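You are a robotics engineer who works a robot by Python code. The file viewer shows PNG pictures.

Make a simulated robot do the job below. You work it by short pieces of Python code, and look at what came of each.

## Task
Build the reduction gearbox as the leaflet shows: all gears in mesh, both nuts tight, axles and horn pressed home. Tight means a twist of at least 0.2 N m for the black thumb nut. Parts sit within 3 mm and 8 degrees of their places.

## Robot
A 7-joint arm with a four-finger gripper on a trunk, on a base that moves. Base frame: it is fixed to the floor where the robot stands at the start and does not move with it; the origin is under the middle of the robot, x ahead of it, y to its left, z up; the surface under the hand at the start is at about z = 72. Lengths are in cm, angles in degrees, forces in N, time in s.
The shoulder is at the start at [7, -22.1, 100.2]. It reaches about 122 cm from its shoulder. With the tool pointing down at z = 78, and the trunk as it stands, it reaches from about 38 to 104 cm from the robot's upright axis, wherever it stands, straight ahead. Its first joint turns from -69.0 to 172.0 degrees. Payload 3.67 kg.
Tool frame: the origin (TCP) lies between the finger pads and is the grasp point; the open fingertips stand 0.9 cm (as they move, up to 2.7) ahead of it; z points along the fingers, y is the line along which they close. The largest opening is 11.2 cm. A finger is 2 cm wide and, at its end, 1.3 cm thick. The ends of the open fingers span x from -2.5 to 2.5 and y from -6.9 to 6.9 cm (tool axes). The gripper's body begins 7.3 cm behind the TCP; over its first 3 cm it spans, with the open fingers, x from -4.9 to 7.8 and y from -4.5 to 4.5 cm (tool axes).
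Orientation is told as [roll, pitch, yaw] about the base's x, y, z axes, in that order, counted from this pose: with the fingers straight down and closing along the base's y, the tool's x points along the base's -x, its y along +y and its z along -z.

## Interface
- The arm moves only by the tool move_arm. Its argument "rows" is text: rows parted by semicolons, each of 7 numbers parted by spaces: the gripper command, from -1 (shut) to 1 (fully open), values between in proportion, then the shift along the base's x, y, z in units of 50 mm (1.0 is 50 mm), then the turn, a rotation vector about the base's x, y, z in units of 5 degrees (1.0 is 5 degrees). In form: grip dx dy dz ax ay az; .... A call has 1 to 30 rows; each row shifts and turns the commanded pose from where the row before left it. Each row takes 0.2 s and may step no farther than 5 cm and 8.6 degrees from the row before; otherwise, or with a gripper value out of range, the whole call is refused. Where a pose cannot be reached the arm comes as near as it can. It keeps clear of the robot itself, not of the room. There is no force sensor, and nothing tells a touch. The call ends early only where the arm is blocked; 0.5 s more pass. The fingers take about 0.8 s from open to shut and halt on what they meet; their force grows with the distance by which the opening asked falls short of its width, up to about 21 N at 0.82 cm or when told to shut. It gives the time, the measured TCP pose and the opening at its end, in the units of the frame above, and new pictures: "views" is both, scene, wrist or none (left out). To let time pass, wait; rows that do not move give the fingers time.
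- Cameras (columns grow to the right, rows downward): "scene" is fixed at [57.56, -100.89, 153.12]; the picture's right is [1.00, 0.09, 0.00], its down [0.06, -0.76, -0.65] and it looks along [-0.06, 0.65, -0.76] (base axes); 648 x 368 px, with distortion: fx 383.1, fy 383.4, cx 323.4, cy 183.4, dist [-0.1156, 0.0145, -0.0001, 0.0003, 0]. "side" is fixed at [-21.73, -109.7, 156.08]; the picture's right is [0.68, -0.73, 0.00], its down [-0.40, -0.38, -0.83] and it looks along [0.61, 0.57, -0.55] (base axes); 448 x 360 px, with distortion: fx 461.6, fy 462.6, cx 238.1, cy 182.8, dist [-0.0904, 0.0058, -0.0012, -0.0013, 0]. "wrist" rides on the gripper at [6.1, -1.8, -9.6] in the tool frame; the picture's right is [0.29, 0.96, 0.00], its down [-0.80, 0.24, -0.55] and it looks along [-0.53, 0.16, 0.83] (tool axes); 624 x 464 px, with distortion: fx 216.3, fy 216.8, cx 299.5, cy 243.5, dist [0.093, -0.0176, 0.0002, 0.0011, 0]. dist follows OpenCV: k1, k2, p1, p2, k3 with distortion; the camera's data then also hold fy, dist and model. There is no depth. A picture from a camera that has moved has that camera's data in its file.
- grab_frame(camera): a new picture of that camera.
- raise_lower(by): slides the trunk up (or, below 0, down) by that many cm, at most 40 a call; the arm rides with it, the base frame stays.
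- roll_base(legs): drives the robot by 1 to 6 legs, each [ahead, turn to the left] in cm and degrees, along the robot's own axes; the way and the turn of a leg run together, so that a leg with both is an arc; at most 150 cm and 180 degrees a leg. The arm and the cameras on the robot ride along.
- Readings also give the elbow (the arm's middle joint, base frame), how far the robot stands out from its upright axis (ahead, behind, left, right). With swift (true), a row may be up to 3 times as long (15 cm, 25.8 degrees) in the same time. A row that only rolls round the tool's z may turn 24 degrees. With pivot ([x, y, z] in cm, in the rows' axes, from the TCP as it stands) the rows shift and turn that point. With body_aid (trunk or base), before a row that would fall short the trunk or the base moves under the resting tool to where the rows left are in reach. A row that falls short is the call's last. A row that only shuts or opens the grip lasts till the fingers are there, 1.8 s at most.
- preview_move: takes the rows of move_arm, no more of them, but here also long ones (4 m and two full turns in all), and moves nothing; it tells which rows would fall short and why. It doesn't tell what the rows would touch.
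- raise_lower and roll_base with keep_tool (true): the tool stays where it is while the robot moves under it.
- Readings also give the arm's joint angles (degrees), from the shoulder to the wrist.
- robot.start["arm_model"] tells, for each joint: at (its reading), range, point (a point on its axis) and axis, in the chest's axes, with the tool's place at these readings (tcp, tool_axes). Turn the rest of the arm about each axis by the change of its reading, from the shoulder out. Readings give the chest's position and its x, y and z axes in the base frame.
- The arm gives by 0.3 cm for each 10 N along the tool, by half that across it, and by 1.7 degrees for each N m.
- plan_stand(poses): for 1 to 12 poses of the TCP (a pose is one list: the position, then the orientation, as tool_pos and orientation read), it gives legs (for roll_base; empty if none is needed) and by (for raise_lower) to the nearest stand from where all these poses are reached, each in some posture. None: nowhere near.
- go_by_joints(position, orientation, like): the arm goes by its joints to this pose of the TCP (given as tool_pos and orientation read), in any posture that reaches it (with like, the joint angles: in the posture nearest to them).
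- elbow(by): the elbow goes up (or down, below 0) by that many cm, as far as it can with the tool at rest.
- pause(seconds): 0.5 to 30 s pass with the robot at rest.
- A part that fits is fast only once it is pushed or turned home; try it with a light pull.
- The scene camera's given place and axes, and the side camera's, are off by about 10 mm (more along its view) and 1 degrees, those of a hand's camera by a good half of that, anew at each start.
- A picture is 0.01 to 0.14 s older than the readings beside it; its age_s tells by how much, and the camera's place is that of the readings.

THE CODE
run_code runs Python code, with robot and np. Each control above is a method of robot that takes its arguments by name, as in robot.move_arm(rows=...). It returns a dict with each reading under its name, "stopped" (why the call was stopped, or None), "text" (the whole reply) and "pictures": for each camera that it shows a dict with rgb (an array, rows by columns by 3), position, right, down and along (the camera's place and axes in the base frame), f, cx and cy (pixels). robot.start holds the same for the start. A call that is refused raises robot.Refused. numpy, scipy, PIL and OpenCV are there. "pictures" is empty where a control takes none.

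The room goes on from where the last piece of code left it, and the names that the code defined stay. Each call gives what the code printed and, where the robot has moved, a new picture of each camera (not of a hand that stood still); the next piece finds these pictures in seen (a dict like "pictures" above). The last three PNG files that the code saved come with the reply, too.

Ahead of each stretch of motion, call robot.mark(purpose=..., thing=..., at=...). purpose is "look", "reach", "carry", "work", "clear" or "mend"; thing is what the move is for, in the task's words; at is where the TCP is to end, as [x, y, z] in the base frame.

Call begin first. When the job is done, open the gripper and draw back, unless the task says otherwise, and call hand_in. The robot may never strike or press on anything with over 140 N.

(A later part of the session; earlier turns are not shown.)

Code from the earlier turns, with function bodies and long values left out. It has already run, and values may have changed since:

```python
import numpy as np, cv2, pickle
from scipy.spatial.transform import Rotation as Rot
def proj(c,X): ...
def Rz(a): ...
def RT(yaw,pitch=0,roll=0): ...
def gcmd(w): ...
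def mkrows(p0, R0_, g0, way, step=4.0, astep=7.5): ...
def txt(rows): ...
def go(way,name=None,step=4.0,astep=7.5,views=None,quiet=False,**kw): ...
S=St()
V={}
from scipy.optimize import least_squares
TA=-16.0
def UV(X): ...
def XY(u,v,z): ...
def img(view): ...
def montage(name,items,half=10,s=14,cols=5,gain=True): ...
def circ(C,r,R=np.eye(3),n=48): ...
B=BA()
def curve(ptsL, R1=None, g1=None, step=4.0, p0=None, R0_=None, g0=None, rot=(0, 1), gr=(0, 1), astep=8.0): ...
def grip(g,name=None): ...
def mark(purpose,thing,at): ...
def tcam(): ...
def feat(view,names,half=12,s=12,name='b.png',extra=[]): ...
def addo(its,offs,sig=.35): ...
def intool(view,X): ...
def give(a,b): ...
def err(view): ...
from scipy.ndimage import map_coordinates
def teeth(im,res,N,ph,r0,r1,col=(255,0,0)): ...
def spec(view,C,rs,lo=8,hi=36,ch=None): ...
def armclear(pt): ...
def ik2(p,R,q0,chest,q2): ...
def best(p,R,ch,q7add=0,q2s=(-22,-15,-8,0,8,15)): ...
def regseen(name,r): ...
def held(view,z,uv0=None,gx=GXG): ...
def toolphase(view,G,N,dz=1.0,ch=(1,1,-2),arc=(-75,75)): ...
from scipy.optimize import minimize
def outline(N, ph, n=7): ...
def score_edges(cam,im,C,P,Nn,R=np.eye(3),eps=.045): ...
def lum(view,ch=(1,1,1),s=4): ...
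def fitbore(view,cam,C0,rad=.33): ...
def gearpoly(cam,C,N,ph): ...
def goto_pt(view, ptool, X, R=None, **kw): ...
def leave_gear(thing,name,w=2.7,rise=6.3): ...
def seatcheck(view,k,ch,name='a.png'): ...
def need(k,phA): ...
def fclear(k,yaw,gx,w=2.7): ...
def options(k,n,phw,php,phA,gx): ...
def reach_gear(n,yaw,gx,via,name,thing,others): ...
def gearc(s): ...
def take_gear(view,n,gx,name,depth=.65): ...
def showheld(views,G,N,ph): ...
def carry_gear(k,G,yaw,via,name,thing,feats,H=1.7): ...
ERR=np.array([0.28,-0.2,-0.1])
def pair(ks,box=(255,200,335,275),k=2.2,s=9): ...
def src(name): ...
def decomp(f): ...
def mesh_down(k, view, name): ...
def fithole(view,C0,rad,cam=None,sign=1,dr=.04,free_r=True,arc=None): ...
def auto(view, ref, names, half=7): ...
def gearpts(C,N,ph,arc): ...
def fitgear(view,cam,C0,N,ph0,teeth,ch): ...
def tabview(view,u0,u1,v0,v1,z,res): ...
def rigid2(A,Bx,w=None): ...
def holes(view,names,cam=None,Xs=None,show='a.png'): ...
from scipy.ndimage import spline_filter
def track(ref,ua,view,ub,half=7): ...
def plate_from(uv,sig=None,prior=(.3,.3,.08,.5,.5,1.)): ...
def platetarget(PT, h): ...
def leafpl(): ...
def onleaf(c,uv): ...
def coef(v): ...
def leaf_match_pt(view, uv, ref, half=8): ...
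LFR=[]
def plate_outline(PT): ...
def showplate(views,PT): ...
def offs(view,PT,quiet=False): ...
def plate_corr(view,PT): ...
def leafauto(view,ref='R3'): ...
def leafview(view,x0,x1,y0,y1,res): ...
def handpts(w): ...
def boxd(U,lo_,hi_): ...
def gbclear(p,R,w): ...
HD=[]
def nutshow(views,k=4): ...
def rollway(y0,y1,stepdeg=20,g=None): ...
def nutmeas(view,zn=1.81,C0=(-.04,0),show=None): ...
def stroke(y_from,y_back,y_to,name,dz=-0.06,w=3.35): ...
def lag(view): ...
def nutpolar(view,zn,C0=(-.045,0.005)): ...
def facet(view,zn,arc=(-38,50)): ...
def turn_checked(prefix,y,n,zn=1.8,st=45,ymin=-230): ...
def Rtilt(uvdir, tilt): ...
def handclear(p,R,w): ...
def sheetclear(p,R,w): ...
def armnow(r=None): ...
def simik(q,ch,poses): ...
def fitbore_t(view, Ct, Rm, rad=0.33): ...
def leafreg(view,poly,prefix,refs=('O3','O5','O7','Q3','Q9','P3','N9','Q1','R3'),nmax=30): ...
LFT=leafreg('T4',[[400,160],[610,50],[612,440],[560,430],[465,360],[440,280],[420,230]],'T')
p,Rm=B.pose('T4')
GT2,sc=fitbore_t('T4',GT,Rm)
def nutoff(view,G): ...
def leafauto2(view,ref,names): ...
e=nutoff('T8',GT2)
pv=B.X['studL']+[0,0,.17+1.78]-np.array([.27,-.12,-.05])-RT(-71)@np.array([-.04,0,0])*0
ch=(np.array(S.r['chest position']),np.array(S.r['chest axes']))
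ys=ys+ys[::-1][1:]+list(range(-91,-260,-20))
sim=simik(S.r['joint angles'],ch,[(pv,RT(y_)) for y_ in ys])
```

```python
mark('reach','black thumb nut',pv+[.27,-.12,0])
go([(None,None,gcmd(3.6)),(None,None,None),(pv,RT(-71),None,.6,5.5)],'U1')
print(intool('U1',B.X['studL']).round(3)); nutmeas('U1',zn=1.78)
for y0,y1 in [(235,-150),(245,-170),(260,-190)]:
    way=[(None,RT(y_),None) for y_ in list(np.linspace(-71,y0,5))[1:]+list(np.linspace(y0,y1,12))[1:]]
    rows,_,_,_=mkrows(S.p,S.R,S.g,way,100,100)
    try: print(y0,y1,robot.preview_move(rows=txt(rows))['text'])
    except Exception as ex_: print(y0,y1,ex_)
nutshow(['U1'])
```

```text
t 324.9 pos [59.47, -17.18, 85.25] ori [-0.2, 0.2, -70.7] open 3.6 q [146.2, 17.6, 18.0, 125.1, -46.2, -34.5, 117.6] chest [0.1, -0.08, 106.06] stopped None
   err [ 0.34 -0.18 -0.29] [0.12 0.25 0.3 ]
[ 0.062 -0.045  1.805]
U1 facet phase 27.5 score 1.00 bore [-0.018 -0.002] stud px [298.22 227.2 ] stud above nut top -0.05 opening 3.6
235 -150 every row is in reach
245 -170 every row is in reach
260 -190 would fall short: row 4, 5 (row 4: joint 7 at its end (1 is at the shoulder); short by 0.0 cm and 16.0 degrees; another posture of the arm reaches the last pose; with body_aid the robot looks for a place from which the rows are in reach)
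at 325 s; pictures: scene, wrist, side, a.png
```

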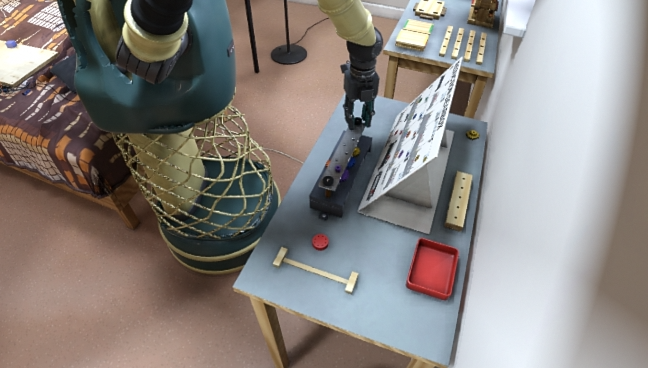

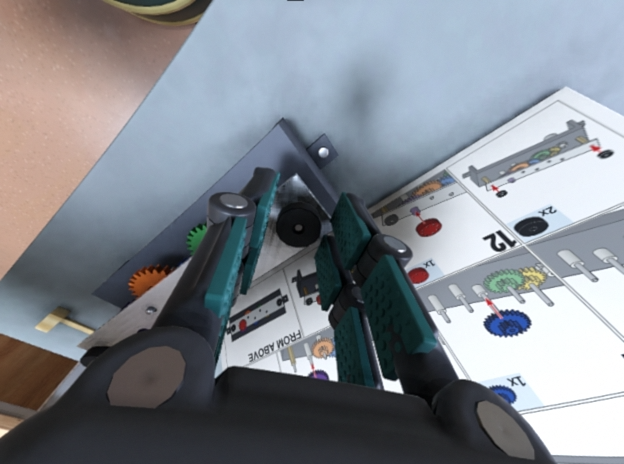

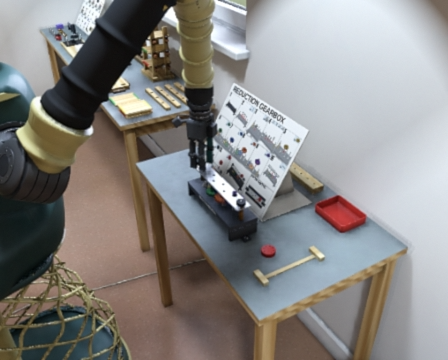

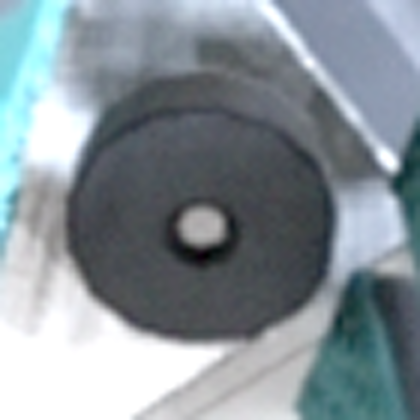

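```python
mark('work','black thumb nut',S.p+ERR)
go([(S.p+[-0.03,0.02,0.1],None,gcmd(3.0))],quiet=True)
grip(-1,'U2b')
go([(S.p+[0,0,-.14],None,None)]+rollway(-71,-160,20),'U2')
stroke(-160,230,-160,'U3',dz=0.0)
for v in ['U2b','U2','U3a','U3b','U3']: nutmeas(v,zn=1.7); print('   ',lag(v),intool(v,B.X['studL']).round(2))
nutshow(['U2','U3b','U3'])
```

```text
t 326.1 pos [59.37, -17.21, 85.52] ori [-0.2, 0.3, -70.7] open 2.44 q [146.3, 17.7, 18.0, 125.1, -46.0, -34.7, 117.5] chest [0.09, -0.05, 106.06] stopped None
t 327.8 pos [59.37, -17.23, 85.48] ori [-0.7, 0.3, -160.2] open 2.44 q [150.7, -6.0, 2.4, 125.4, 11.3, -25.3, 154.9] chest [0.08, -0.08, 106.04] stopped None
   err [ 0.27 -0.25 -0.02] [ 0.76 -0.04 -0.2 ]
t 334.0 pos [59.41, -17.18, 85.37] ori [0.0, 0.3, -129.9] open 2.36 q [126.4, 44.3, 48.0, 125.4, -76.3, -64.0, -161.6] chest [0.09, -0.08, 106.24] stopped None
t 338.4 pos [59.29, -17.19, 85.24] ori [-0.2, 0.1, -159.9] open 2.3 q [150.5, -6.8, 2.0, 125.3, 12.3, -25.3, 153.9] chest [0.06, -0.03, 106.2] stopped None
   err [ 0.19 -0.21 -0.26] [ 0.22 -0.03  0.1 ]
U2b facet phase 1.0 score 1.05 bore [ 0.084 -0.023] stud px [298.39 226.36] stud above nut top -0.05 opening 2.44
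    0.21 [0.04 0.03 1.93]
U2 facet phase 0.6 score 1.20 bore [ 0.073 -0.017] stud px [298.61 226.41] stud above nut top -0.07 opening 2.44
    -0.13 [0.02 0.02 1.88]
U3a facet phase 7.1 score 0.97 bore [-0.026 -0.04 ] stud px [297.54 227.71] stud above nut top -0.07 opening 3.32
    0.14 [-0.13 -0.    1.85]
U3b facet phase 7.1 score 1.04 bore [0.062 0.016] stud px [298.8  226.94] stud above nut top -0.04 opening 2.36
    0.08 [0.01 0.01 1.88]
U3 facet phase 6.5 score 1.14 bore [0.008 0.001] stud px [298.55 227.6 ] stud above nut top -0.05 opening 2.3
    0.08 [ 0.03 -0.01  1.72]
at 338 s; pictures: scene, wrist, side, a.png
```

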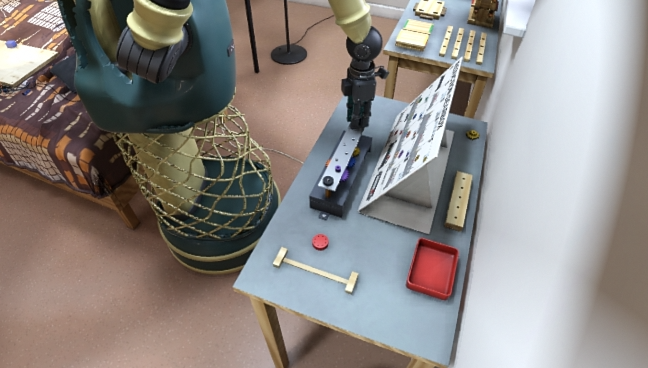

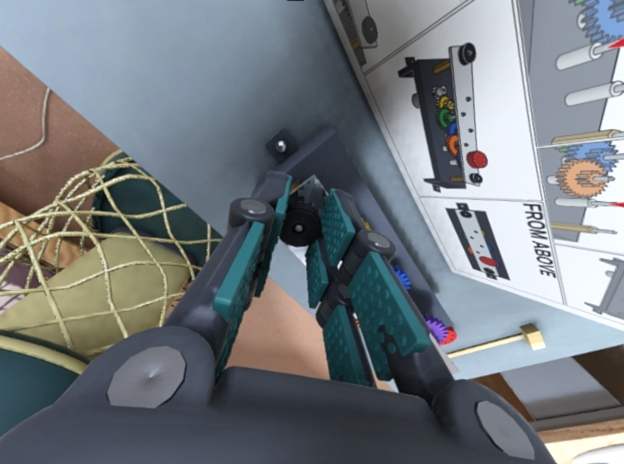

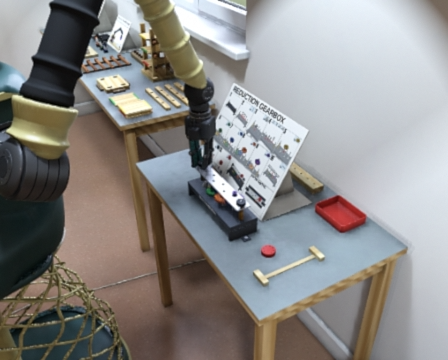

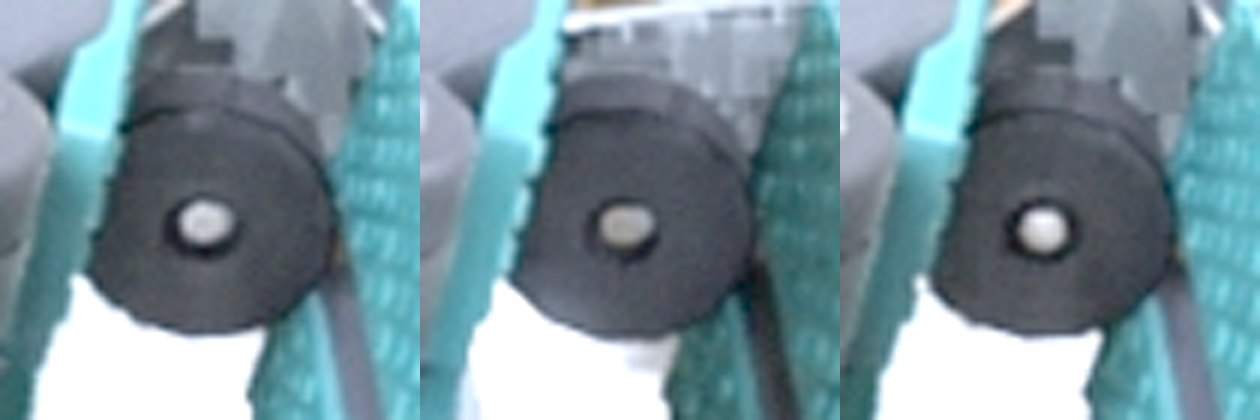

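```python
stroke(-160,230,-160,'U4',dz=-0.12)
print(lag('U4'),V['U4b']['open'],V['U4']['open'])
stroke(-160,230,-160,'U5',dz=-0.1)
for v in ['U4b','U4','U5b','U5']: nutmeas(v,zn=1.7); print('   ',lag(v),intool(v,B.X['studL']).round(2))
nutshow(['U4','U5b','U5'])
```

```text
t 343.4 pos [59.39, -17.19, 85.24] ori [-0.1, 0.2, -129.7] open 2.34 q [126.5, 44.2, 48.0, 125.3, -76.1, -64.0, -161.9] chest [0.07, -0.08, 106.02] stopped None
t 347.8 pos [59.5, -17.18, 85.11] ori [-0.4, 0.5, -160.1] open 2.31 q [150.4, -6.6, 2.2, 125.4, 12.1, -24.8, 154.4] chest [0.1, 0.04, 106.22] stopped None
   err [ 0.4  -0.2  -0.27] [ 0.55 -0.33 -0.1 ]
-0.16 2.34 2.31
t 352.8 pos [59.51, -17.2, 85.22] ori [-0.1, 0.5, -129.7] open 2.54 q [126.5, 44.2, 48.0, 125.4, -76.3, -63.9, -161.8] chest [0.06, -0.1, 106.05] stopped None
t 357.2 pos [59.37, -17.05, 84.91] ori [-0.4, 0.4, -160.0] open 2.41 q [150.2, -6.2, 2.3, 125.5, 11.3, -24.6, 155.0] chest [0.1, 0.03, 106.09] stopped None
   err [ 0.27 -0.07 -0.37] [ 0.51 -0.24  0.  ]
U4b facet phase 6.4 score 0.99 bore [-0.111  0.023] stud px [298.37 229.28] stud above nut top -0.06 opening 2.34
    0.3 [-0.03 -0.03  1.68]
U4 facet phase 8.6 score 1.10 bore [-0.189  0.028] stud px [298.61 230.15] stud above nut top -0.08 opening 2.31
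    -0.16 [-0.07  0.    1.59]
U5b facet phase 15.5 score 1.00 bore [-0.205  0.042] stud px [299.61 228.51] stud above nut top -0.30 opening 2.54
    0.34 [-0.   -0.02  1.65]
U5 facet phase 14.4 score 1.02 bore [-0.048 -0.617] stud px [299.04 226.96] stud above nut top -0.02 opening 2.41
    -0.09 [-0.    0.06  1.45]
at 357 s; pictures: scene, wrist, side, a.png
```

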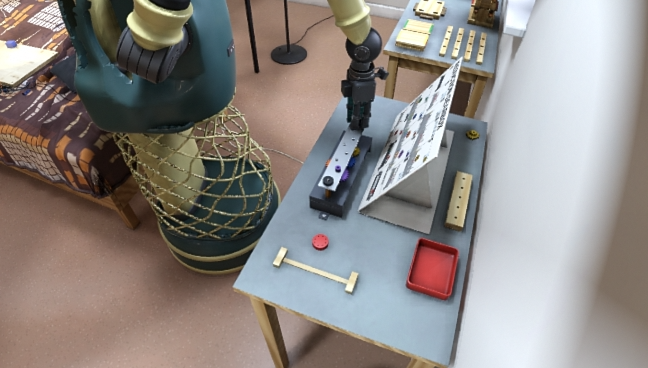

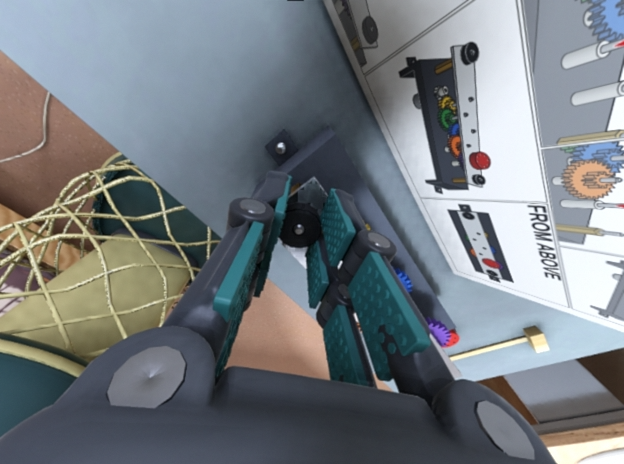

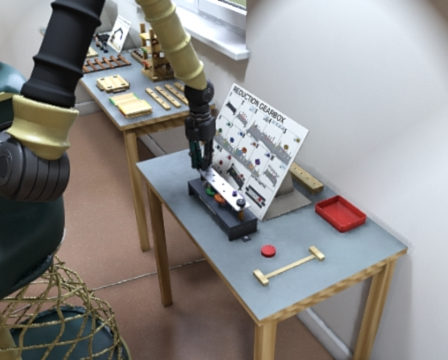

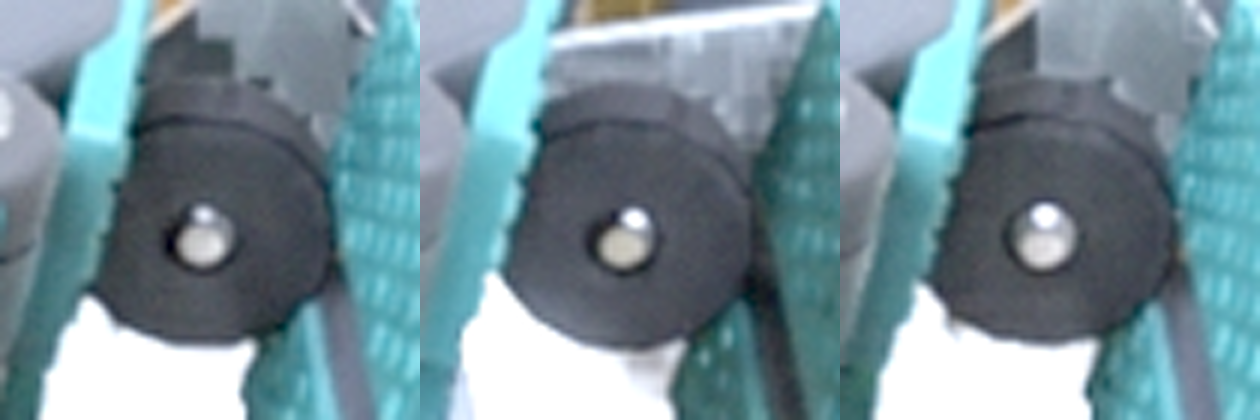

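```python
go([(S.p+[-.05,-.06,0.08],None,gcmd(3.35)),(None,None,None)]+rollway(-160,230,22),'U6a',quiet=True)
grip(-1,'U6b'); print(intool('U6a',B.X['studL']).round(2),lag('U6b'))
y=230; names=[]
for st in [180,60,40,25,20,20,15,15,15]:
    nm='U6_%d'%len(names); go(rollway(y,y-st,20 if st>50 else 10),nm,quiet=True); y-=st; names.append(nm)
    ph,_=nutmeas(nm,zn=1.7); print('   yaw',y,'lag',lag(nm),'z',B.pose(nm)[0][2].round(2))
    if lag(nm)>0.6: break
nutshow(names[-3:])
```

```text
t 362.1 pos [59.3, -17.17, 85.34] ori [0.0, 0.3, -129.9] open 2.33 q [126.5, 44.4, 48.2, 125.4, -76.3, -64.2, -161.7] chest [0.13, 0.04, 106.01] stopped None
[-0.06  0.03  1.79] 0.13
U6_0 facet phase 15.9 score 0.84 bore [-0.022  0.013] stud px [298.39 227.9 ] stud above nut top -0.07 opening 2.33
   yaw 50 lag 0.34 z 85.28
U6_1 facet phase 11.5 score 1.29 bore [ 0.039 -0.655] stud px [298.26 228.35] stud above nut top 0.30 opening 2.27
   yaw -10 lag 0.41 z 85.2
U6_2 facet phase 5.8 score 0.91 bore [ 0.167 -0.66 ] stud px [298.54 228.63] stud above nut top 0.50 opening 2.27
   yaw -50 lag 0.56 z 85.21
U6_3 facet phase 28.7 score 0.94 bore [ 0.146 -0.634] stud px [298.75 228.19] stud above nut top 0.46 opening 2.27
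   yaw -75 lag 0.78 z 85.19
at 367 s; pictures: scene, wrist, side, a.png
```

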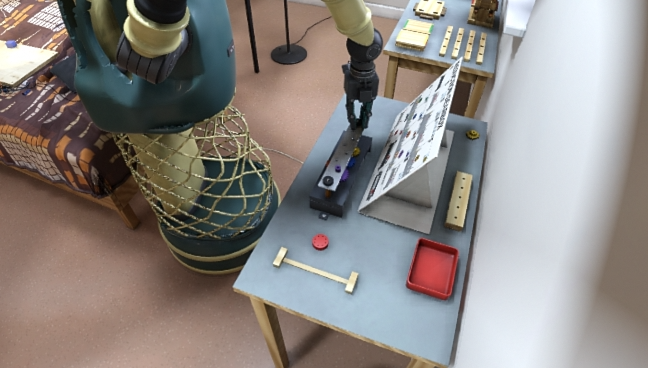

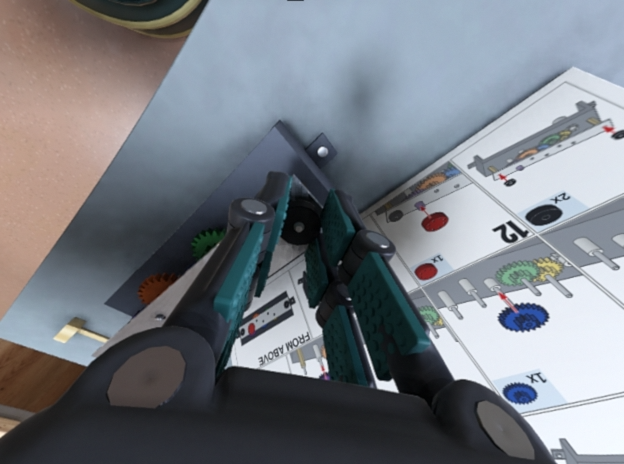

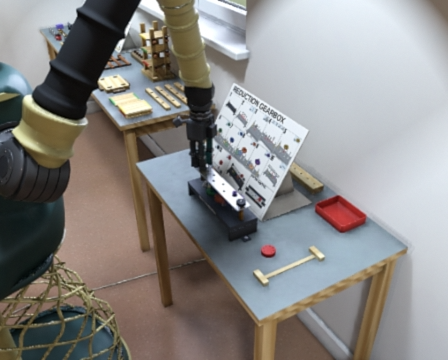

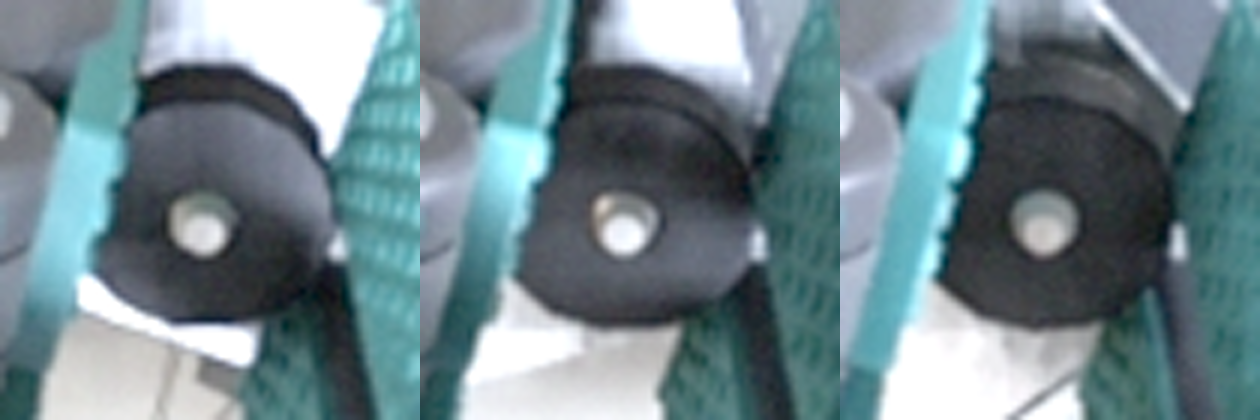

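```python
go(rollway(y,y-20,7),'U7',quiet=True); y-=20; nutmeas('U7',zn=1.75); print('yaw',y,'lag',lag('U7'))
if lag('U7')>0.75:
    p0=S.p.copy(); mark('clear','black thumb nut',p0+[0,0,4])
    go([(None,None,gcmd(3.4)),(None,None,None)],'U8'); print('lag',lag('U7'),'->',lag('U8'),'torque about',(lag('U7')-lag('U8'))/1.7)
    nutshow(['U6_3','U7','U8'])
```

```text
U7 facet phase 28.1 score 0.99 bore [-0.73   0.581] stud px [298.87 228.06] stud above nut top -0.50 opening 2.34
yaw -95 lag 0.86
t 369.1 pos [59.35, -17.14, 85.34] ori [-0.3, 0.3, -94.9] open 3.42 q [149.4, 5.0, 9.2, 125.2, -19.5, -26.5, 118.1] chest [0.12, 0.09, 106.12] stopped None
   err [ 0.3  -0.1  -0.02] [0.32 0.27 0.1 ]
lag 0.86 -> 0.06 torque about 0.4705882352941177
at 369 s; pictures: scene, wrist, side, a.png
```

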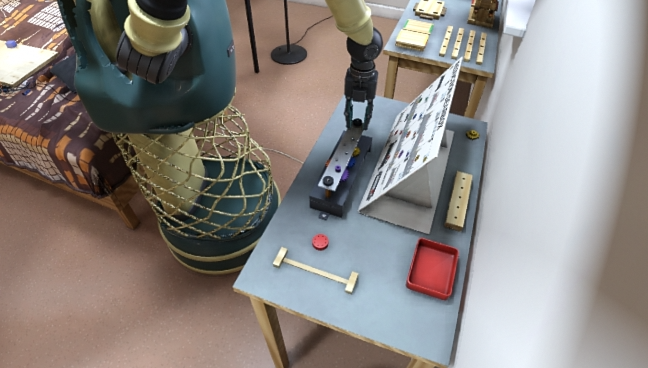

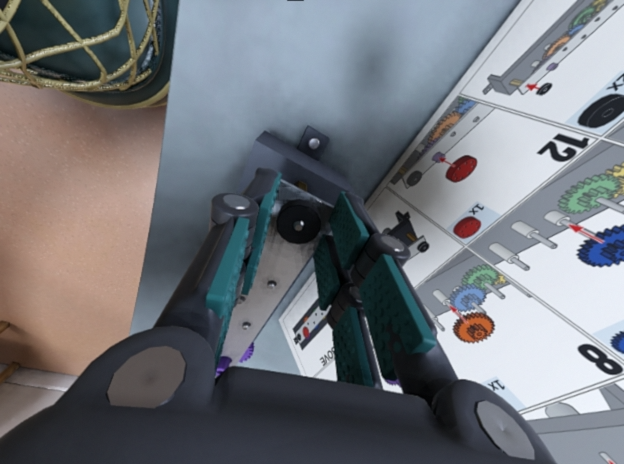

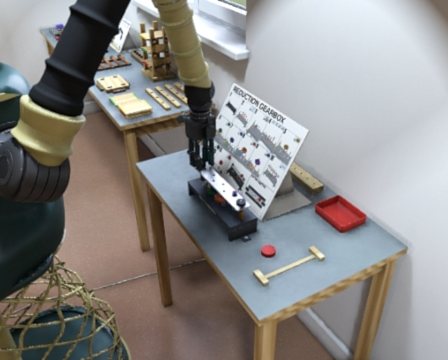

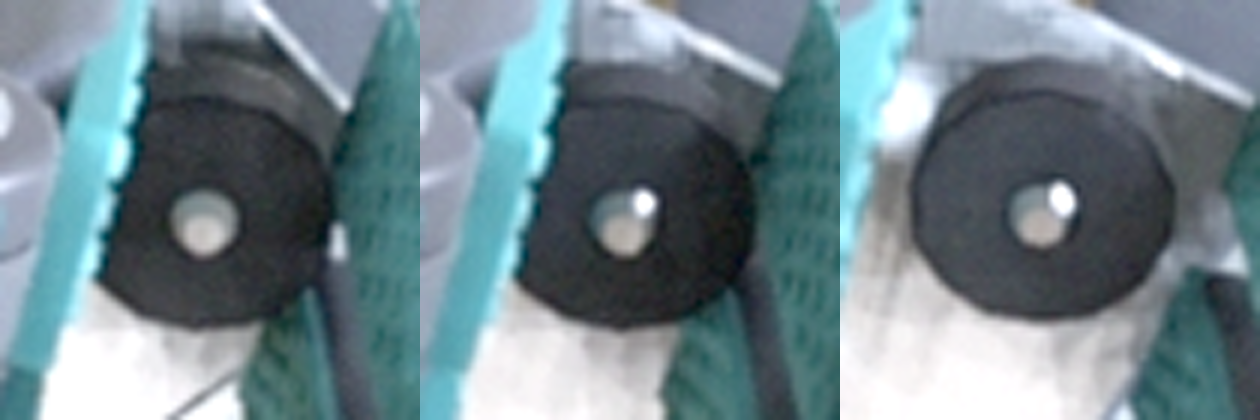

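```python
def gbclear(p,R,w):
    P=np.vstack([handpts(w)]+[[(x,y,z)] for x in(6,9) for y in(-4.5,-2,1) for z in(-8,-10)])
    U=(P@R.T+p)@Rz(-TA).T
    cyl=lambda c,r,z: np.hypot(np.maximum(np.hypot(U[:,0]-c[0],U[:,1]-c[1])-r,0),np.maximum(U[:,2]-z,0)).min()
    return round(boxd(U,[57.3,-25.5,72],[66.6,1.7,77.15]),1),round(boxd(U,[59.7,-25.3,81.6],[64.2,1.5,82]),1),round(min(cyl((61.95,-23.68),1.35,83.55),cyl((61.82,-.1),1.35,83.55)),1),round(boxd(U,[56,-45,71],[76,-39.5,73.5]),1)
HC=np.mean([B.X[n] for n in HD],0); B.X['horn']=HC.copy(); print(UV(HC))
for yaw in(-106,-90,-75,-60,-45): print(yaw,gbclear(HC+[0,0,1.75],RT(yaw),4.8))
R=RT(-58); tg=HC+[0,0,1.75]; pc=tg-ERR+[0,0,1.5]; p1=S.p+[0,0,3]
way=[(p1,None,None,1.5)]+curve([XY(62.5,-8,89.3),XY(63.3,-27,89),XY(64.2,-34.3,84),pc+[0,0,1.5]],p0=p1,R1=R,g1=gcmd(4.8),step=3.8,rot=(0.0,0.6))+[(pc,None,None,1.5)]
R_=S.R; cl=[]
for w in way:
    R_=R_ if w[1] is None else w[1]; cl.append(float(min(gbclear(w[0]+ERR,R_,4.8))))
print(cl)
if min(cl[1:])>1.2:
    go(way[:1],quiet=True); mark('reach','red horn',tg); go(way[1:],'W1')
    its=feat('W1',HD+['cR1','cR2'])
```

```text
[ 64.23442543 -34.60016858  73.2396185 ]
-106 (np.float64(5.3), np.float64(1.0), np.float64(0.6), np.float64(2.4))
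-90 (np.float64(5.2), np.float64(1.1), np.float64(0.8), np.float64(1.5))
-75 (np.float64(4.7), np.float64(0.4), np.float64(1.5), np.float64(0.9))
-60 (np.float64(4.2), np.float64(0.7), np.float64(0.9), np.float64(0.5))
-45 (np.float64(4.0), np.float64(1.6), np.float64(2.6), np.float64(0.5))
[2.3, 2.8, 4.3, 4.6, 4.6, 3.0, 2.9, 3.0, 2.6, 3.3, 4.4, 4.6, 1.9, 0.6]
at 369 s; pictures: none, as the robot has not moved
```

```python
def gbclear(p,R,w):
    P=np.vstack([handpts(w)]+[[(x,y,z)] for x in(6,9) for y in(-4.5,-2,1) for z in(-8,-10)])
    U=(P@R.T+p)@Rz(-TA).T
    cyl=lambda c,r,z: np.hypot(np.maximum(np.hypot(U[:,0]-c[0],U[:,1]-c[1])-r,0),np.maximum(U[:,2]-z,0)).min()
    return round(boxd(U,[57.3,-25.5,72],[66.6,1.7,77.15]),1),round(boxd(U,[59.7,-25.3,81.6],[64.2,1.5,82]),1),round(min(cyl((61.95,-23.68),1.35,83.55),cyl((61.82,-.1),1.35,83.55)),1),round(min(boxd(U,[56,-42.8,71],[76,-41.4,73.5]),boxd(U,[55.8,-45,71],[57.8,-39.3,73.5]),boxd(U,[73.6,-45,71],[75.8,-39.3,73.5])),1)
for yaw in(-50,-40,-30,-20): print(yaw,gbclear(HC+[0,0,1.75],RT(yaw),4.8))
R=RT(-35)
way=[(p1,None,None,1.5)]+curve([XY(62.5,-8,89.3),XY(63.3,-27,89),XY(64.2,-34.3,84),pc+[0,0,1.5]],p0=p1,R1=R,g1=gcmd(4.8),step=3.8,rot=(0.0,0.7))+[(pc,None,None,1.5)]
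R_=S.R; cl=[]
for w in way:
    R_=R_ if w[1] is None else w[1]; cl.append(float(min(gbclear(w[0]+ERR,R_,4.8))))
print(cl)
if min(cl[1:])>1.2:
    mark('reach','red horn',tg); go(way,'W1')
    its=feat('W1',HD+['cR1','cR2'])
```

```text
-50 (np.float64(4.1), np.float64(1.2), np.float64(1.9), np.float64(2.3))
-40 (np.float64(4.1), np.float64(2.2), np.float64(3.2), np.float64(2.4))
-30 (np.float64(4.2), np.float64(3.5), np.float64(4.2), np.float64(2.6))
-20 (np.float64(4.5), np.float64(4.5), np.float64(4.9), np.float64(2.9))
[2.3, 2.7, 4.2, 4.6, 4.6, 3.0, 2.9, 3.0, 2.6, 2.6, 4.4, 4.4, 3.1, 2.5]
t 372.6 pos [52.23, -50.87, 76.48] ori [-0.2, 0.4, -34.8] open 4.82 q [154.5, 42.8, -15.6, 123.2, -63.2, -32.5, 57.5] chest [0.07, -0.06, 106.17] stopped None
   err [ 0.3  -0.1  -0.11] [0.06 0.44 0.2 ]
at 373 s; pictures: scene, wrist, side, b.png
```

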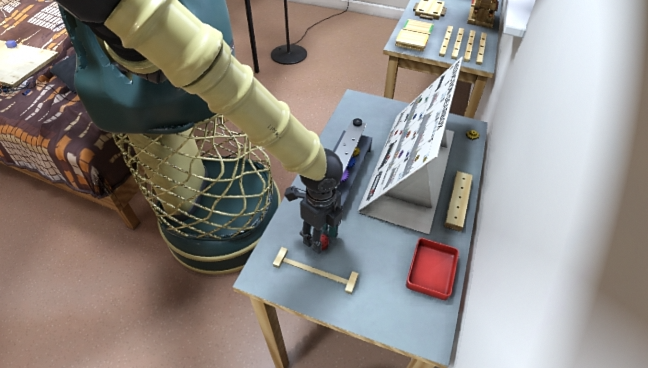

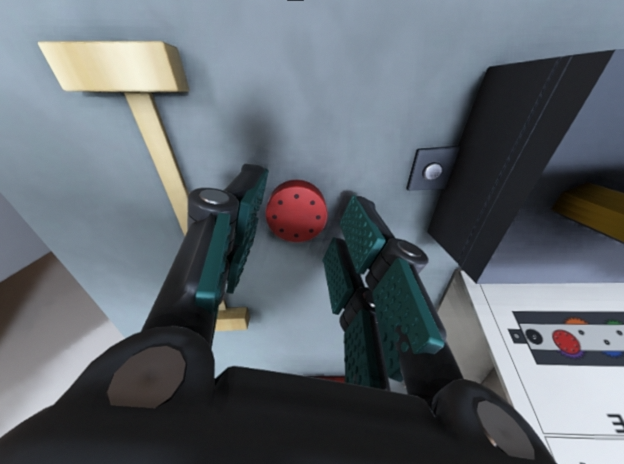

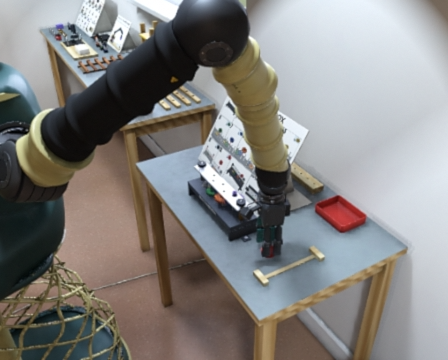

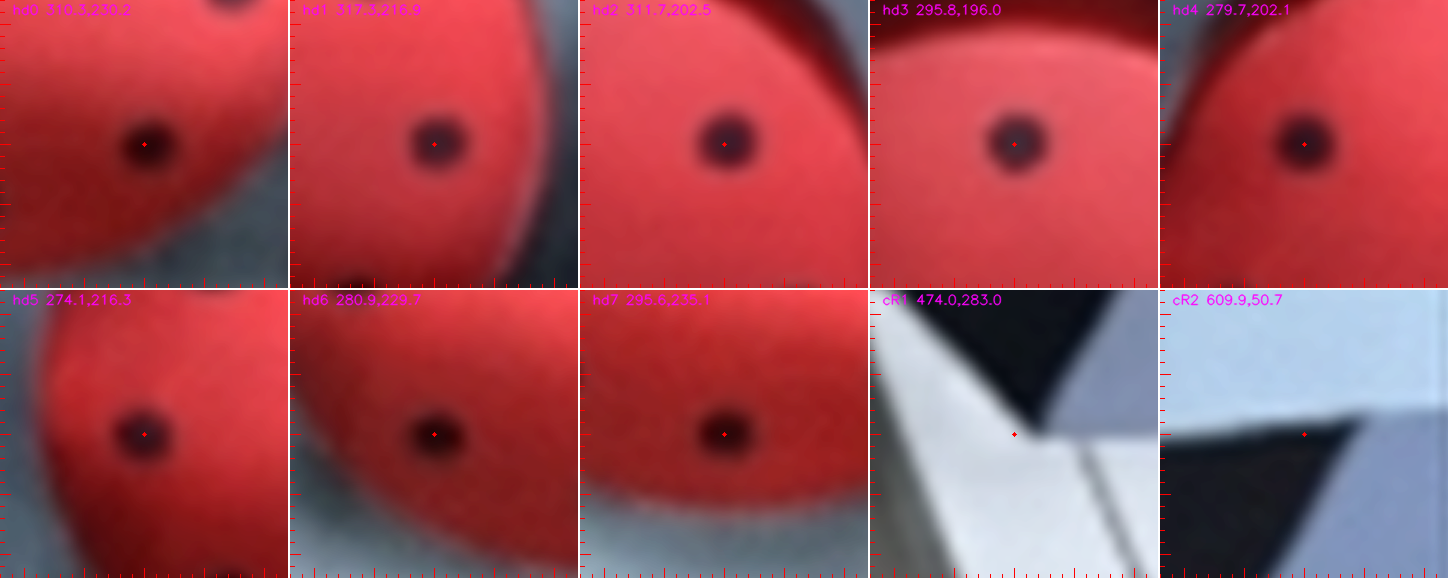

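```python
def dots(view,cam,Xs):
    g=img(view)[:,:,0].astype(np.float32); out={}
    for n,X in Xs.items():
        u0=proj(cam,X)[0]; dist=np.linalg.norm(X-cam['position']); r_=.14*216/dist
        x,y=np.round(u0).astype(int); gs=cv2.GaussianBlur(g,(0,0),1.2); W=gs[y-3:y+4,x-3:x+4]; j,i=np.unravel_index(W.argmin(),W.shape)
        u1=np.array([x-3+i,y-3+j],float); Y,X_=np.mgrid[-6:7,-6:7]
        for _ in range(5):
            P=map_coordinates(g,[Y+u1[1],X_+u1[0]],order=1); rr=np.hypot(X_,Y); m=rr<=r_+1.4; ring=(rr>r_+1.2)&(rr<r_+2.6)
            A=np.c_[np.ones(ring.sum()),X_[ring],Y[ring]]; cf=np.linalg.lstsq(A,P[ring],rcond=None)[0]; bg=cf[0]+cf[1]*X_+cf[2]*Y; Q=1-P/np.maximum(bg,1)
            w=np.clip(Q/max(Q[m].max(),1e-3)-.25,0,1)*m
            if w.sum()==0: break
            u1=u1+[(w*X_).sum()/w.sum(),(w*Y).sum()/w.sum()]
        rough=np.std(P[ring]-bg[ring])/max(cf[0],1)
        if Q[m].max()>.3 and np.abs(u1-u0).max()<3.5 and rough<.12: out[n]=u1
    return out
for n,u_ in dots('W1',B.cam('W1'),{n:B.X[n] for n in HD}).items(): B.add(n,'W1',u_,.25)
B.solve(verbose=False); HC=np.mean([B.X[n] for n in HD],0)
t=intool('W1',HC); d=S.R@np.array([t[0],t[1],0]); d[2]=-(t[2]-1.72); print(t)
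p,Rm=B.pose('W1'); e=Rot.from_matrix(Rm@S.R.T).as_rotvec(degrees=True); e[2]=0
go([(S.p+d,Rot.from_rotvec(-e*.7,degrees=True).as_matrix()@S.R,gcmd(4.5),0.8),(None,None,None)],'W2a')
for n,u_ in dots('W2a',B.cam('W2a'),{n:B.X[n] for n in HD}).items(): B.add(n,'W2a',u_,.25)
B.solve(verbose=False); HC=np.mean([B.X[n] for n in HD],0); HT0={n:intool('W2a',B.X[n]) for n in HD}; print(intool('W2a',HC).round(3))
grip(-1,'W2')
def hornfit(view,HT,prior=(.3,.3,.05,.5,.5,5)):
    tc=tcam(); uv=dots(view,tc,HT); c0=np.mean(list(HT.values()),0)
    def T(x,P): return Rot.from_rotvec(x[3:],degrees=True).apply(P-c0)+c0+x[:3]
    s=least_squares(lambda x:np.r_[np.concatenate([(proj(tc,T(x,HT[n]))[0]-uv[n])/.15 for n in uv]),x/np.array(prior)],np.zeros(6),loss='soft_l1')
    out={n:T(s.x,HT[n]) for n in HT}; print(view,len(uv),'dots, shift',s.x.round(3),'centre',np.mean(list(out.values()),0).round(3),'res',np.abs(s.fun[:-6]).max().round(1)); return out
HT=hornfit('W2',HT0)
pair(['W2a','W2'],box=(255,185,345,270),s=7,k=1.3)
```

```text
[-0.0746905  -0.14681001  3.18089468]
t 373.4 pos [52.23, -50.99, 74.92] ori [0.1, 0.0, -34.9] open 4.48 q [152.6, 42.7, -15.8, 122.9, -64.3, -30.1, 58.2] chest [0.08, -0.07, 106.17] stopped None
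   err [ 0.32 -0.06 -0.21] [0.11 0.26 0.1 ]
[ 0.061 -0.062  1.7  ]
t 374.4 pos [52.16, -50.99, 75.07] ori [0.2, 0.0, -34.9] open 3.86 q [152.7, 42.7, -15.9, 123.0, -64.2, -30.1, 58.1] chest [0.06, -0.06, 106.17] stopped None
W2 8 dots, shift [-0.001  0.064  0.025  0.061  0.242 -0.628] centre [0.06  0.002 1.725] res 0.7
at 374 s; pictures: scene, wrist, side, a.png
```

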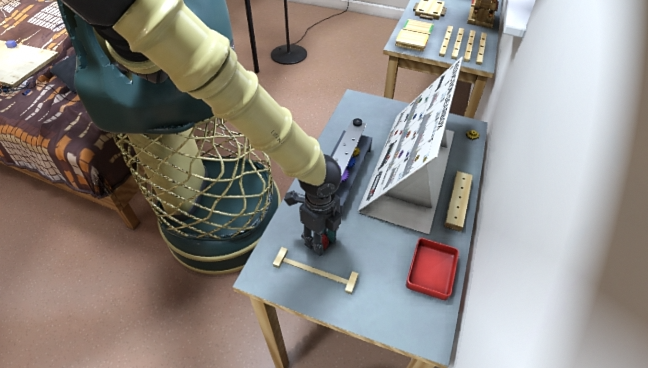

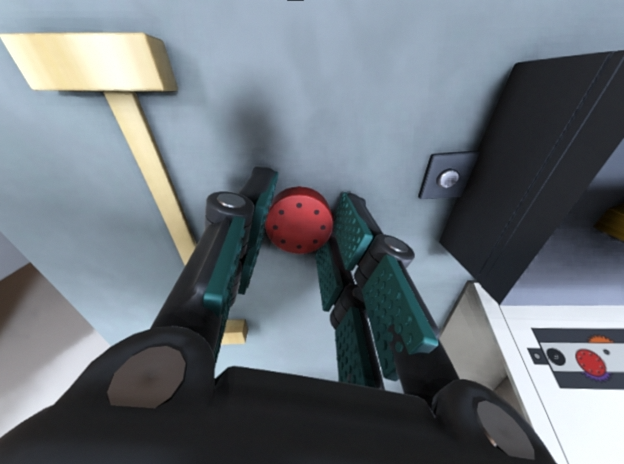

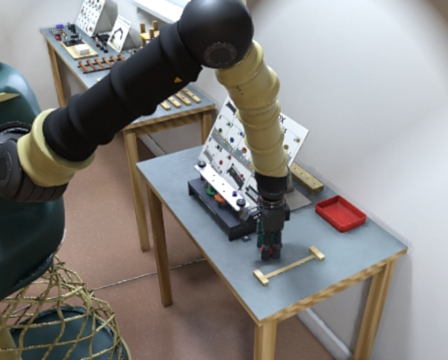

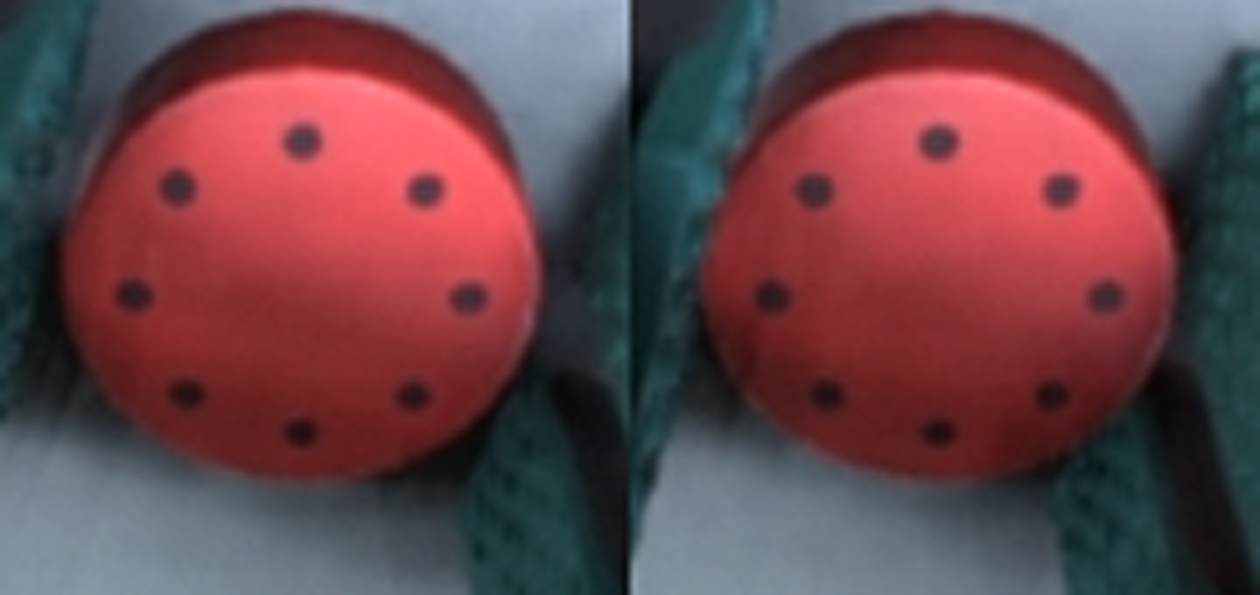

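```python
def fithub(view,C0):
    cam=B.cam(view); a_=img(view).astype(float); g=(a_[:,:,2]+a_[:,:,0])/2-a_[:,:,1]; L=lum(view); co=spline_filter(L); cg=spline_filter(g)
    a=np.linspace(0,2*np.pi,64,endpoint=False); E=np.c_[np.cos(a),np.sin(a),np.zeros(64)]
    def sm(c_,C,r): q=proj(cam,C+E*r); return map_coordinates(c_,[q[:,1],q[:,0]],order=3,prefilter=False)
    def f(x):
        C=np.array([x[0],x[1],C0[2]]); return -(np.tanh((sm(co,C,.34)-sm(co,C,.26))/.6).mean()+np.tanh(np.abs(sm(co,C,.69)-sm(co,C,.61))/.4).mean())
    bs=min((minimize(f,[C0[0]+i,C0[1]+j],method='Nelder-Mead',options=dict(xatol=1e-3,fatol=1e-5,initial_simplex=np.array([C0[0]+i,C0[1]+j])+np.vstack([np.zeros(2),np.eye(2)*.03]))) for i in(-.06,.06) for j in(-.06,.06)),key=lambda s:s.fun)
    return np.array([*bs.x,C0[2]]),-bs.fun
items=[]
for v in ['R12','S3','S5','S8','S13_3','T4','T7','R10']:
    C,sc=fithub(v,B.X['hub']); c=B.cam(v); print(v,C.round(3),round(sc,2)); items.append((v,v,proj(c,C)[0],[proj(c,circ(C,.3)),proj(c,circ(C,.65))])); B.add('hub',v,proj(c,C)[0],.4)
montage('a.png',items,half=18,s=8,cols=4)
B.solve(verbose=False); print(B.X['hub'].round(3),B.sd['hub'].round(3),B.X['t5'].round(3),B.par['zp'])
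```

```text
R12 [ 55.095 -35.207  83.345] 1.0
S3 [ 55.143 -35.402  83.345] 1.33
S5 [ 55.146 -35.402  83.345] 1.46
S8 [ 55.155 -35.403  83.345] 1.54
S13_3 [ 55.121 -35.406  83.345] 1.36
T4 [ 55.122 -34.995  83.345] 0.52
T7 [ 55.093 -34.924  83.345] 0.53
R10 [ 55.104 -35.168  83.345] 1.01
[ 55.095 -35.338  83.203] [0.015 0.017 0.055] [ 55.141 -35.32   82.441] 77.11443126167252
at 374 s; pictures: a.png
```

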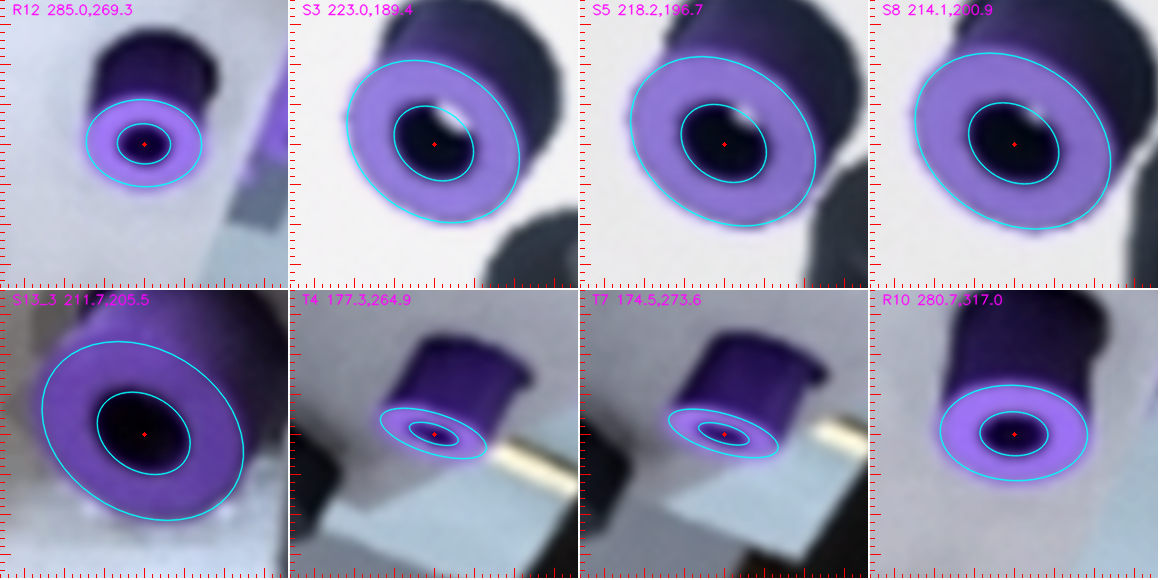

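```python
GH=np.mean(list(HT.values()),0); GHB=GH+[0,0,1.4]
R=Rot.from_rotvec([-.1,-.3,0],degrees=True).as_matrix()@RT(-104); pc=B.X['hub']+[0,0,.5]-RT(-104)@GHB-np.array([.28,-.17,-.1]); p1=S.p+[0,0,1.5]
way=[(p1,None,None,1.5)]+curve([XY(64.2,-34.3,84),XY(63.6,-28,88.3),pc+[0,0,1.2]],p0=p1,R1=R,step=3.0,rot=(0.3,1),astep=8.2)+[(pc,None,None,1.2)]
R_=S.R; cl=[]
for w in way:
    R_=R_ if w[1] is None else w[1]; cl.append(float(min(gbclear(w[0]+ERR,R_,3.9))))
print(cl, gbclear(pc+[.28,-.17,-1.7],RT(-104),4.5))
if min(cl)>1:
    mark('carry','red horn',pc+[.28,-.17,-1.6]); go(way,'W3')
    leafauto2('W3','R3',LFR); HT=hornfit('W3',HT); GH=np.mean(list(HT.values()),0); GHB=GH+[0,0,1.4]
    its=feat('W3',['t2','t3','t4','studR','cR1']); print(intool('W3',B.X['hub']).round(3),GHB.round(3))
```

```text
[2.8, 4.4, 5.2, 4.8, 3.7, 2.9, 2.4, 2.2, 2.0, 2.0, 2.0, 2.2, 1.3] (np.float64(5.5), np.float64(0.6), np.float64(1.3), np.float64(20.1))
t 377.5 pos [55.01, -35.31, 86.82] ori [0.1, 0.2, -103.6] open 3.86 q [156.4, 16.9, -8.4, 129.0, -26.3, -27.0, 112.5] chest [0.06, -0.04, 106.22] stopped None
   err [ 0.21 -0.08 -0.11] [0.27 0.16 0.4 ]
10 leaf matches [ 1.85 -0.54] [-0.01 -0.04 -0.06  0.02  0.03 -0.05]
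W3 8 dots, shift [ 0.003 -0.    -0.003 -0.266  0.094 -0.022] centre [0.063 0.002 1.722] res 1.2
[-0.021  0.106  3.58 ] [6.300e-02 2.000e-03 3.122e+00]
at 377 s; pictures: scene, wrist, side, b.png
```

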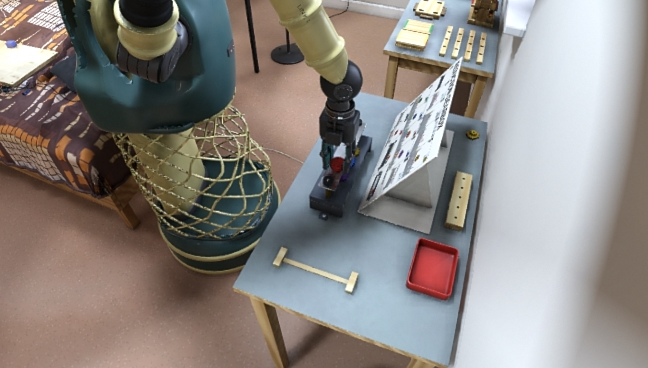

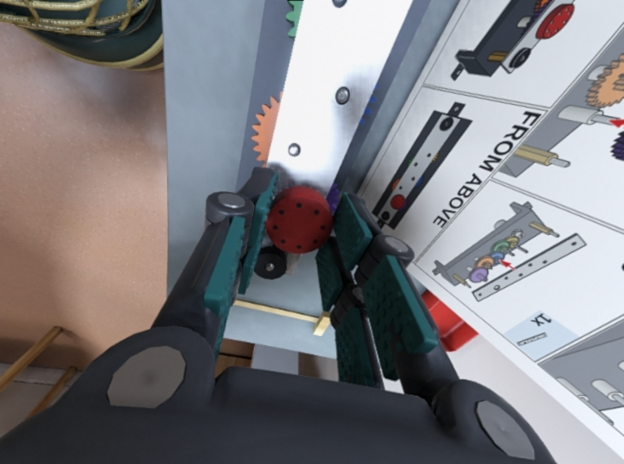

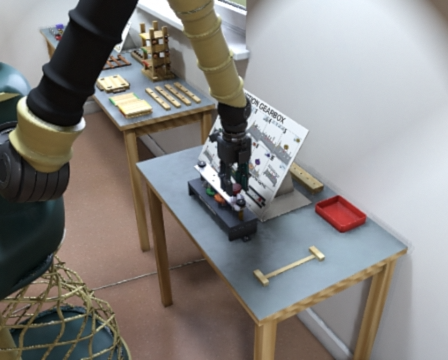

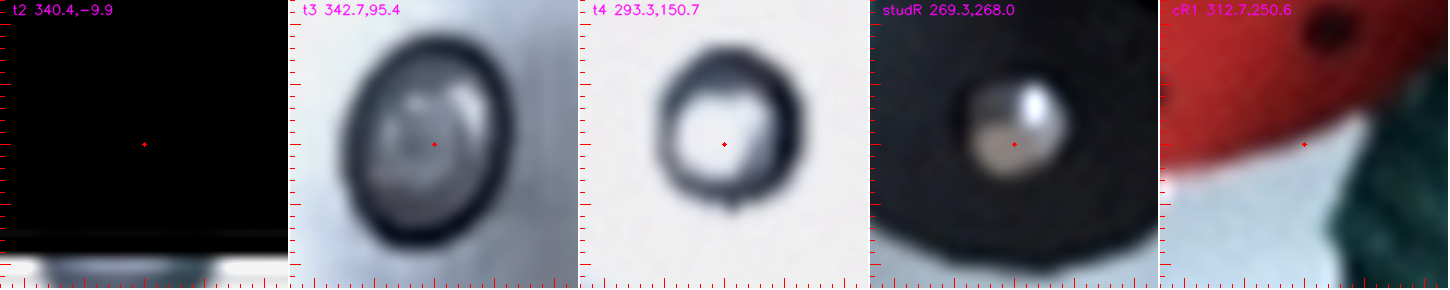

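```python
addo(its,[None,(-1.0,-.2),(-.3,-.3),(-.7,.5),None],sig=.35); B.solve(verbose=False)
LFW=leafreg('W3',[[440,10],[612,10],[612,380],[500,310],[430,250],[385,190]],'W',refs=('O3','O5','O7','Q3','Q9','P3','N9','R3','R1','S3'))
t=intool('W3',B.X['hub']); print(t.round(3),GHB.round(3))
d=S.R@np.array([t[0]-GHB[0],t[1]-GHB[1],0]); gap=t[2]-GHB[2]
go([(S.p+d*.8+[0,0,-(gap-.17)],None,None,.2),(None,None,None)],'W4')
leafauto2('W4','W3',LFW); auto('W4','W3',['t3','t4','studR']); t=intool('W4',B.X['hub']); print(t.round(3),GHB.round(3))
```

```text
27 points, median shift [-0.01  0.01] [ 0.018 -0.049 -0.077  0.027  0.03  -0.048]
[-0.021  0.079  3.554] [6.300e-02 2.000e-03 3.122e+00]
t 378.3 pos [55.12, -35.42, 86.61] ori [-0.1, 0.3, -104.1] open 3.86 q [156.1, 16.8, -8.6, 129.0, -26.1, -26.7, 112.7] chest [0.06, -0.04, 106.22] stopped None
   err [ 0.28 -0.11 -0.06] [ 0.42  0.32 -0.1 ]
26 leaf matches [ 0.44 -0.26] [ 0.01 -0.02 -0.03 -0.05  0.01  0.01]
{'t3': ([-0.45, -0.08], np.float64(0.921)), 't4': ([0.33, -0.16], np.float64(0.987)), 'studR': ([-0.25, 0.43], np.float64(0.988))}
[0.057 0.009 3.341] [6.300e-02 2.000e-03 3.122e+00]
at 378 s; pictures: scene, wrist, side
```

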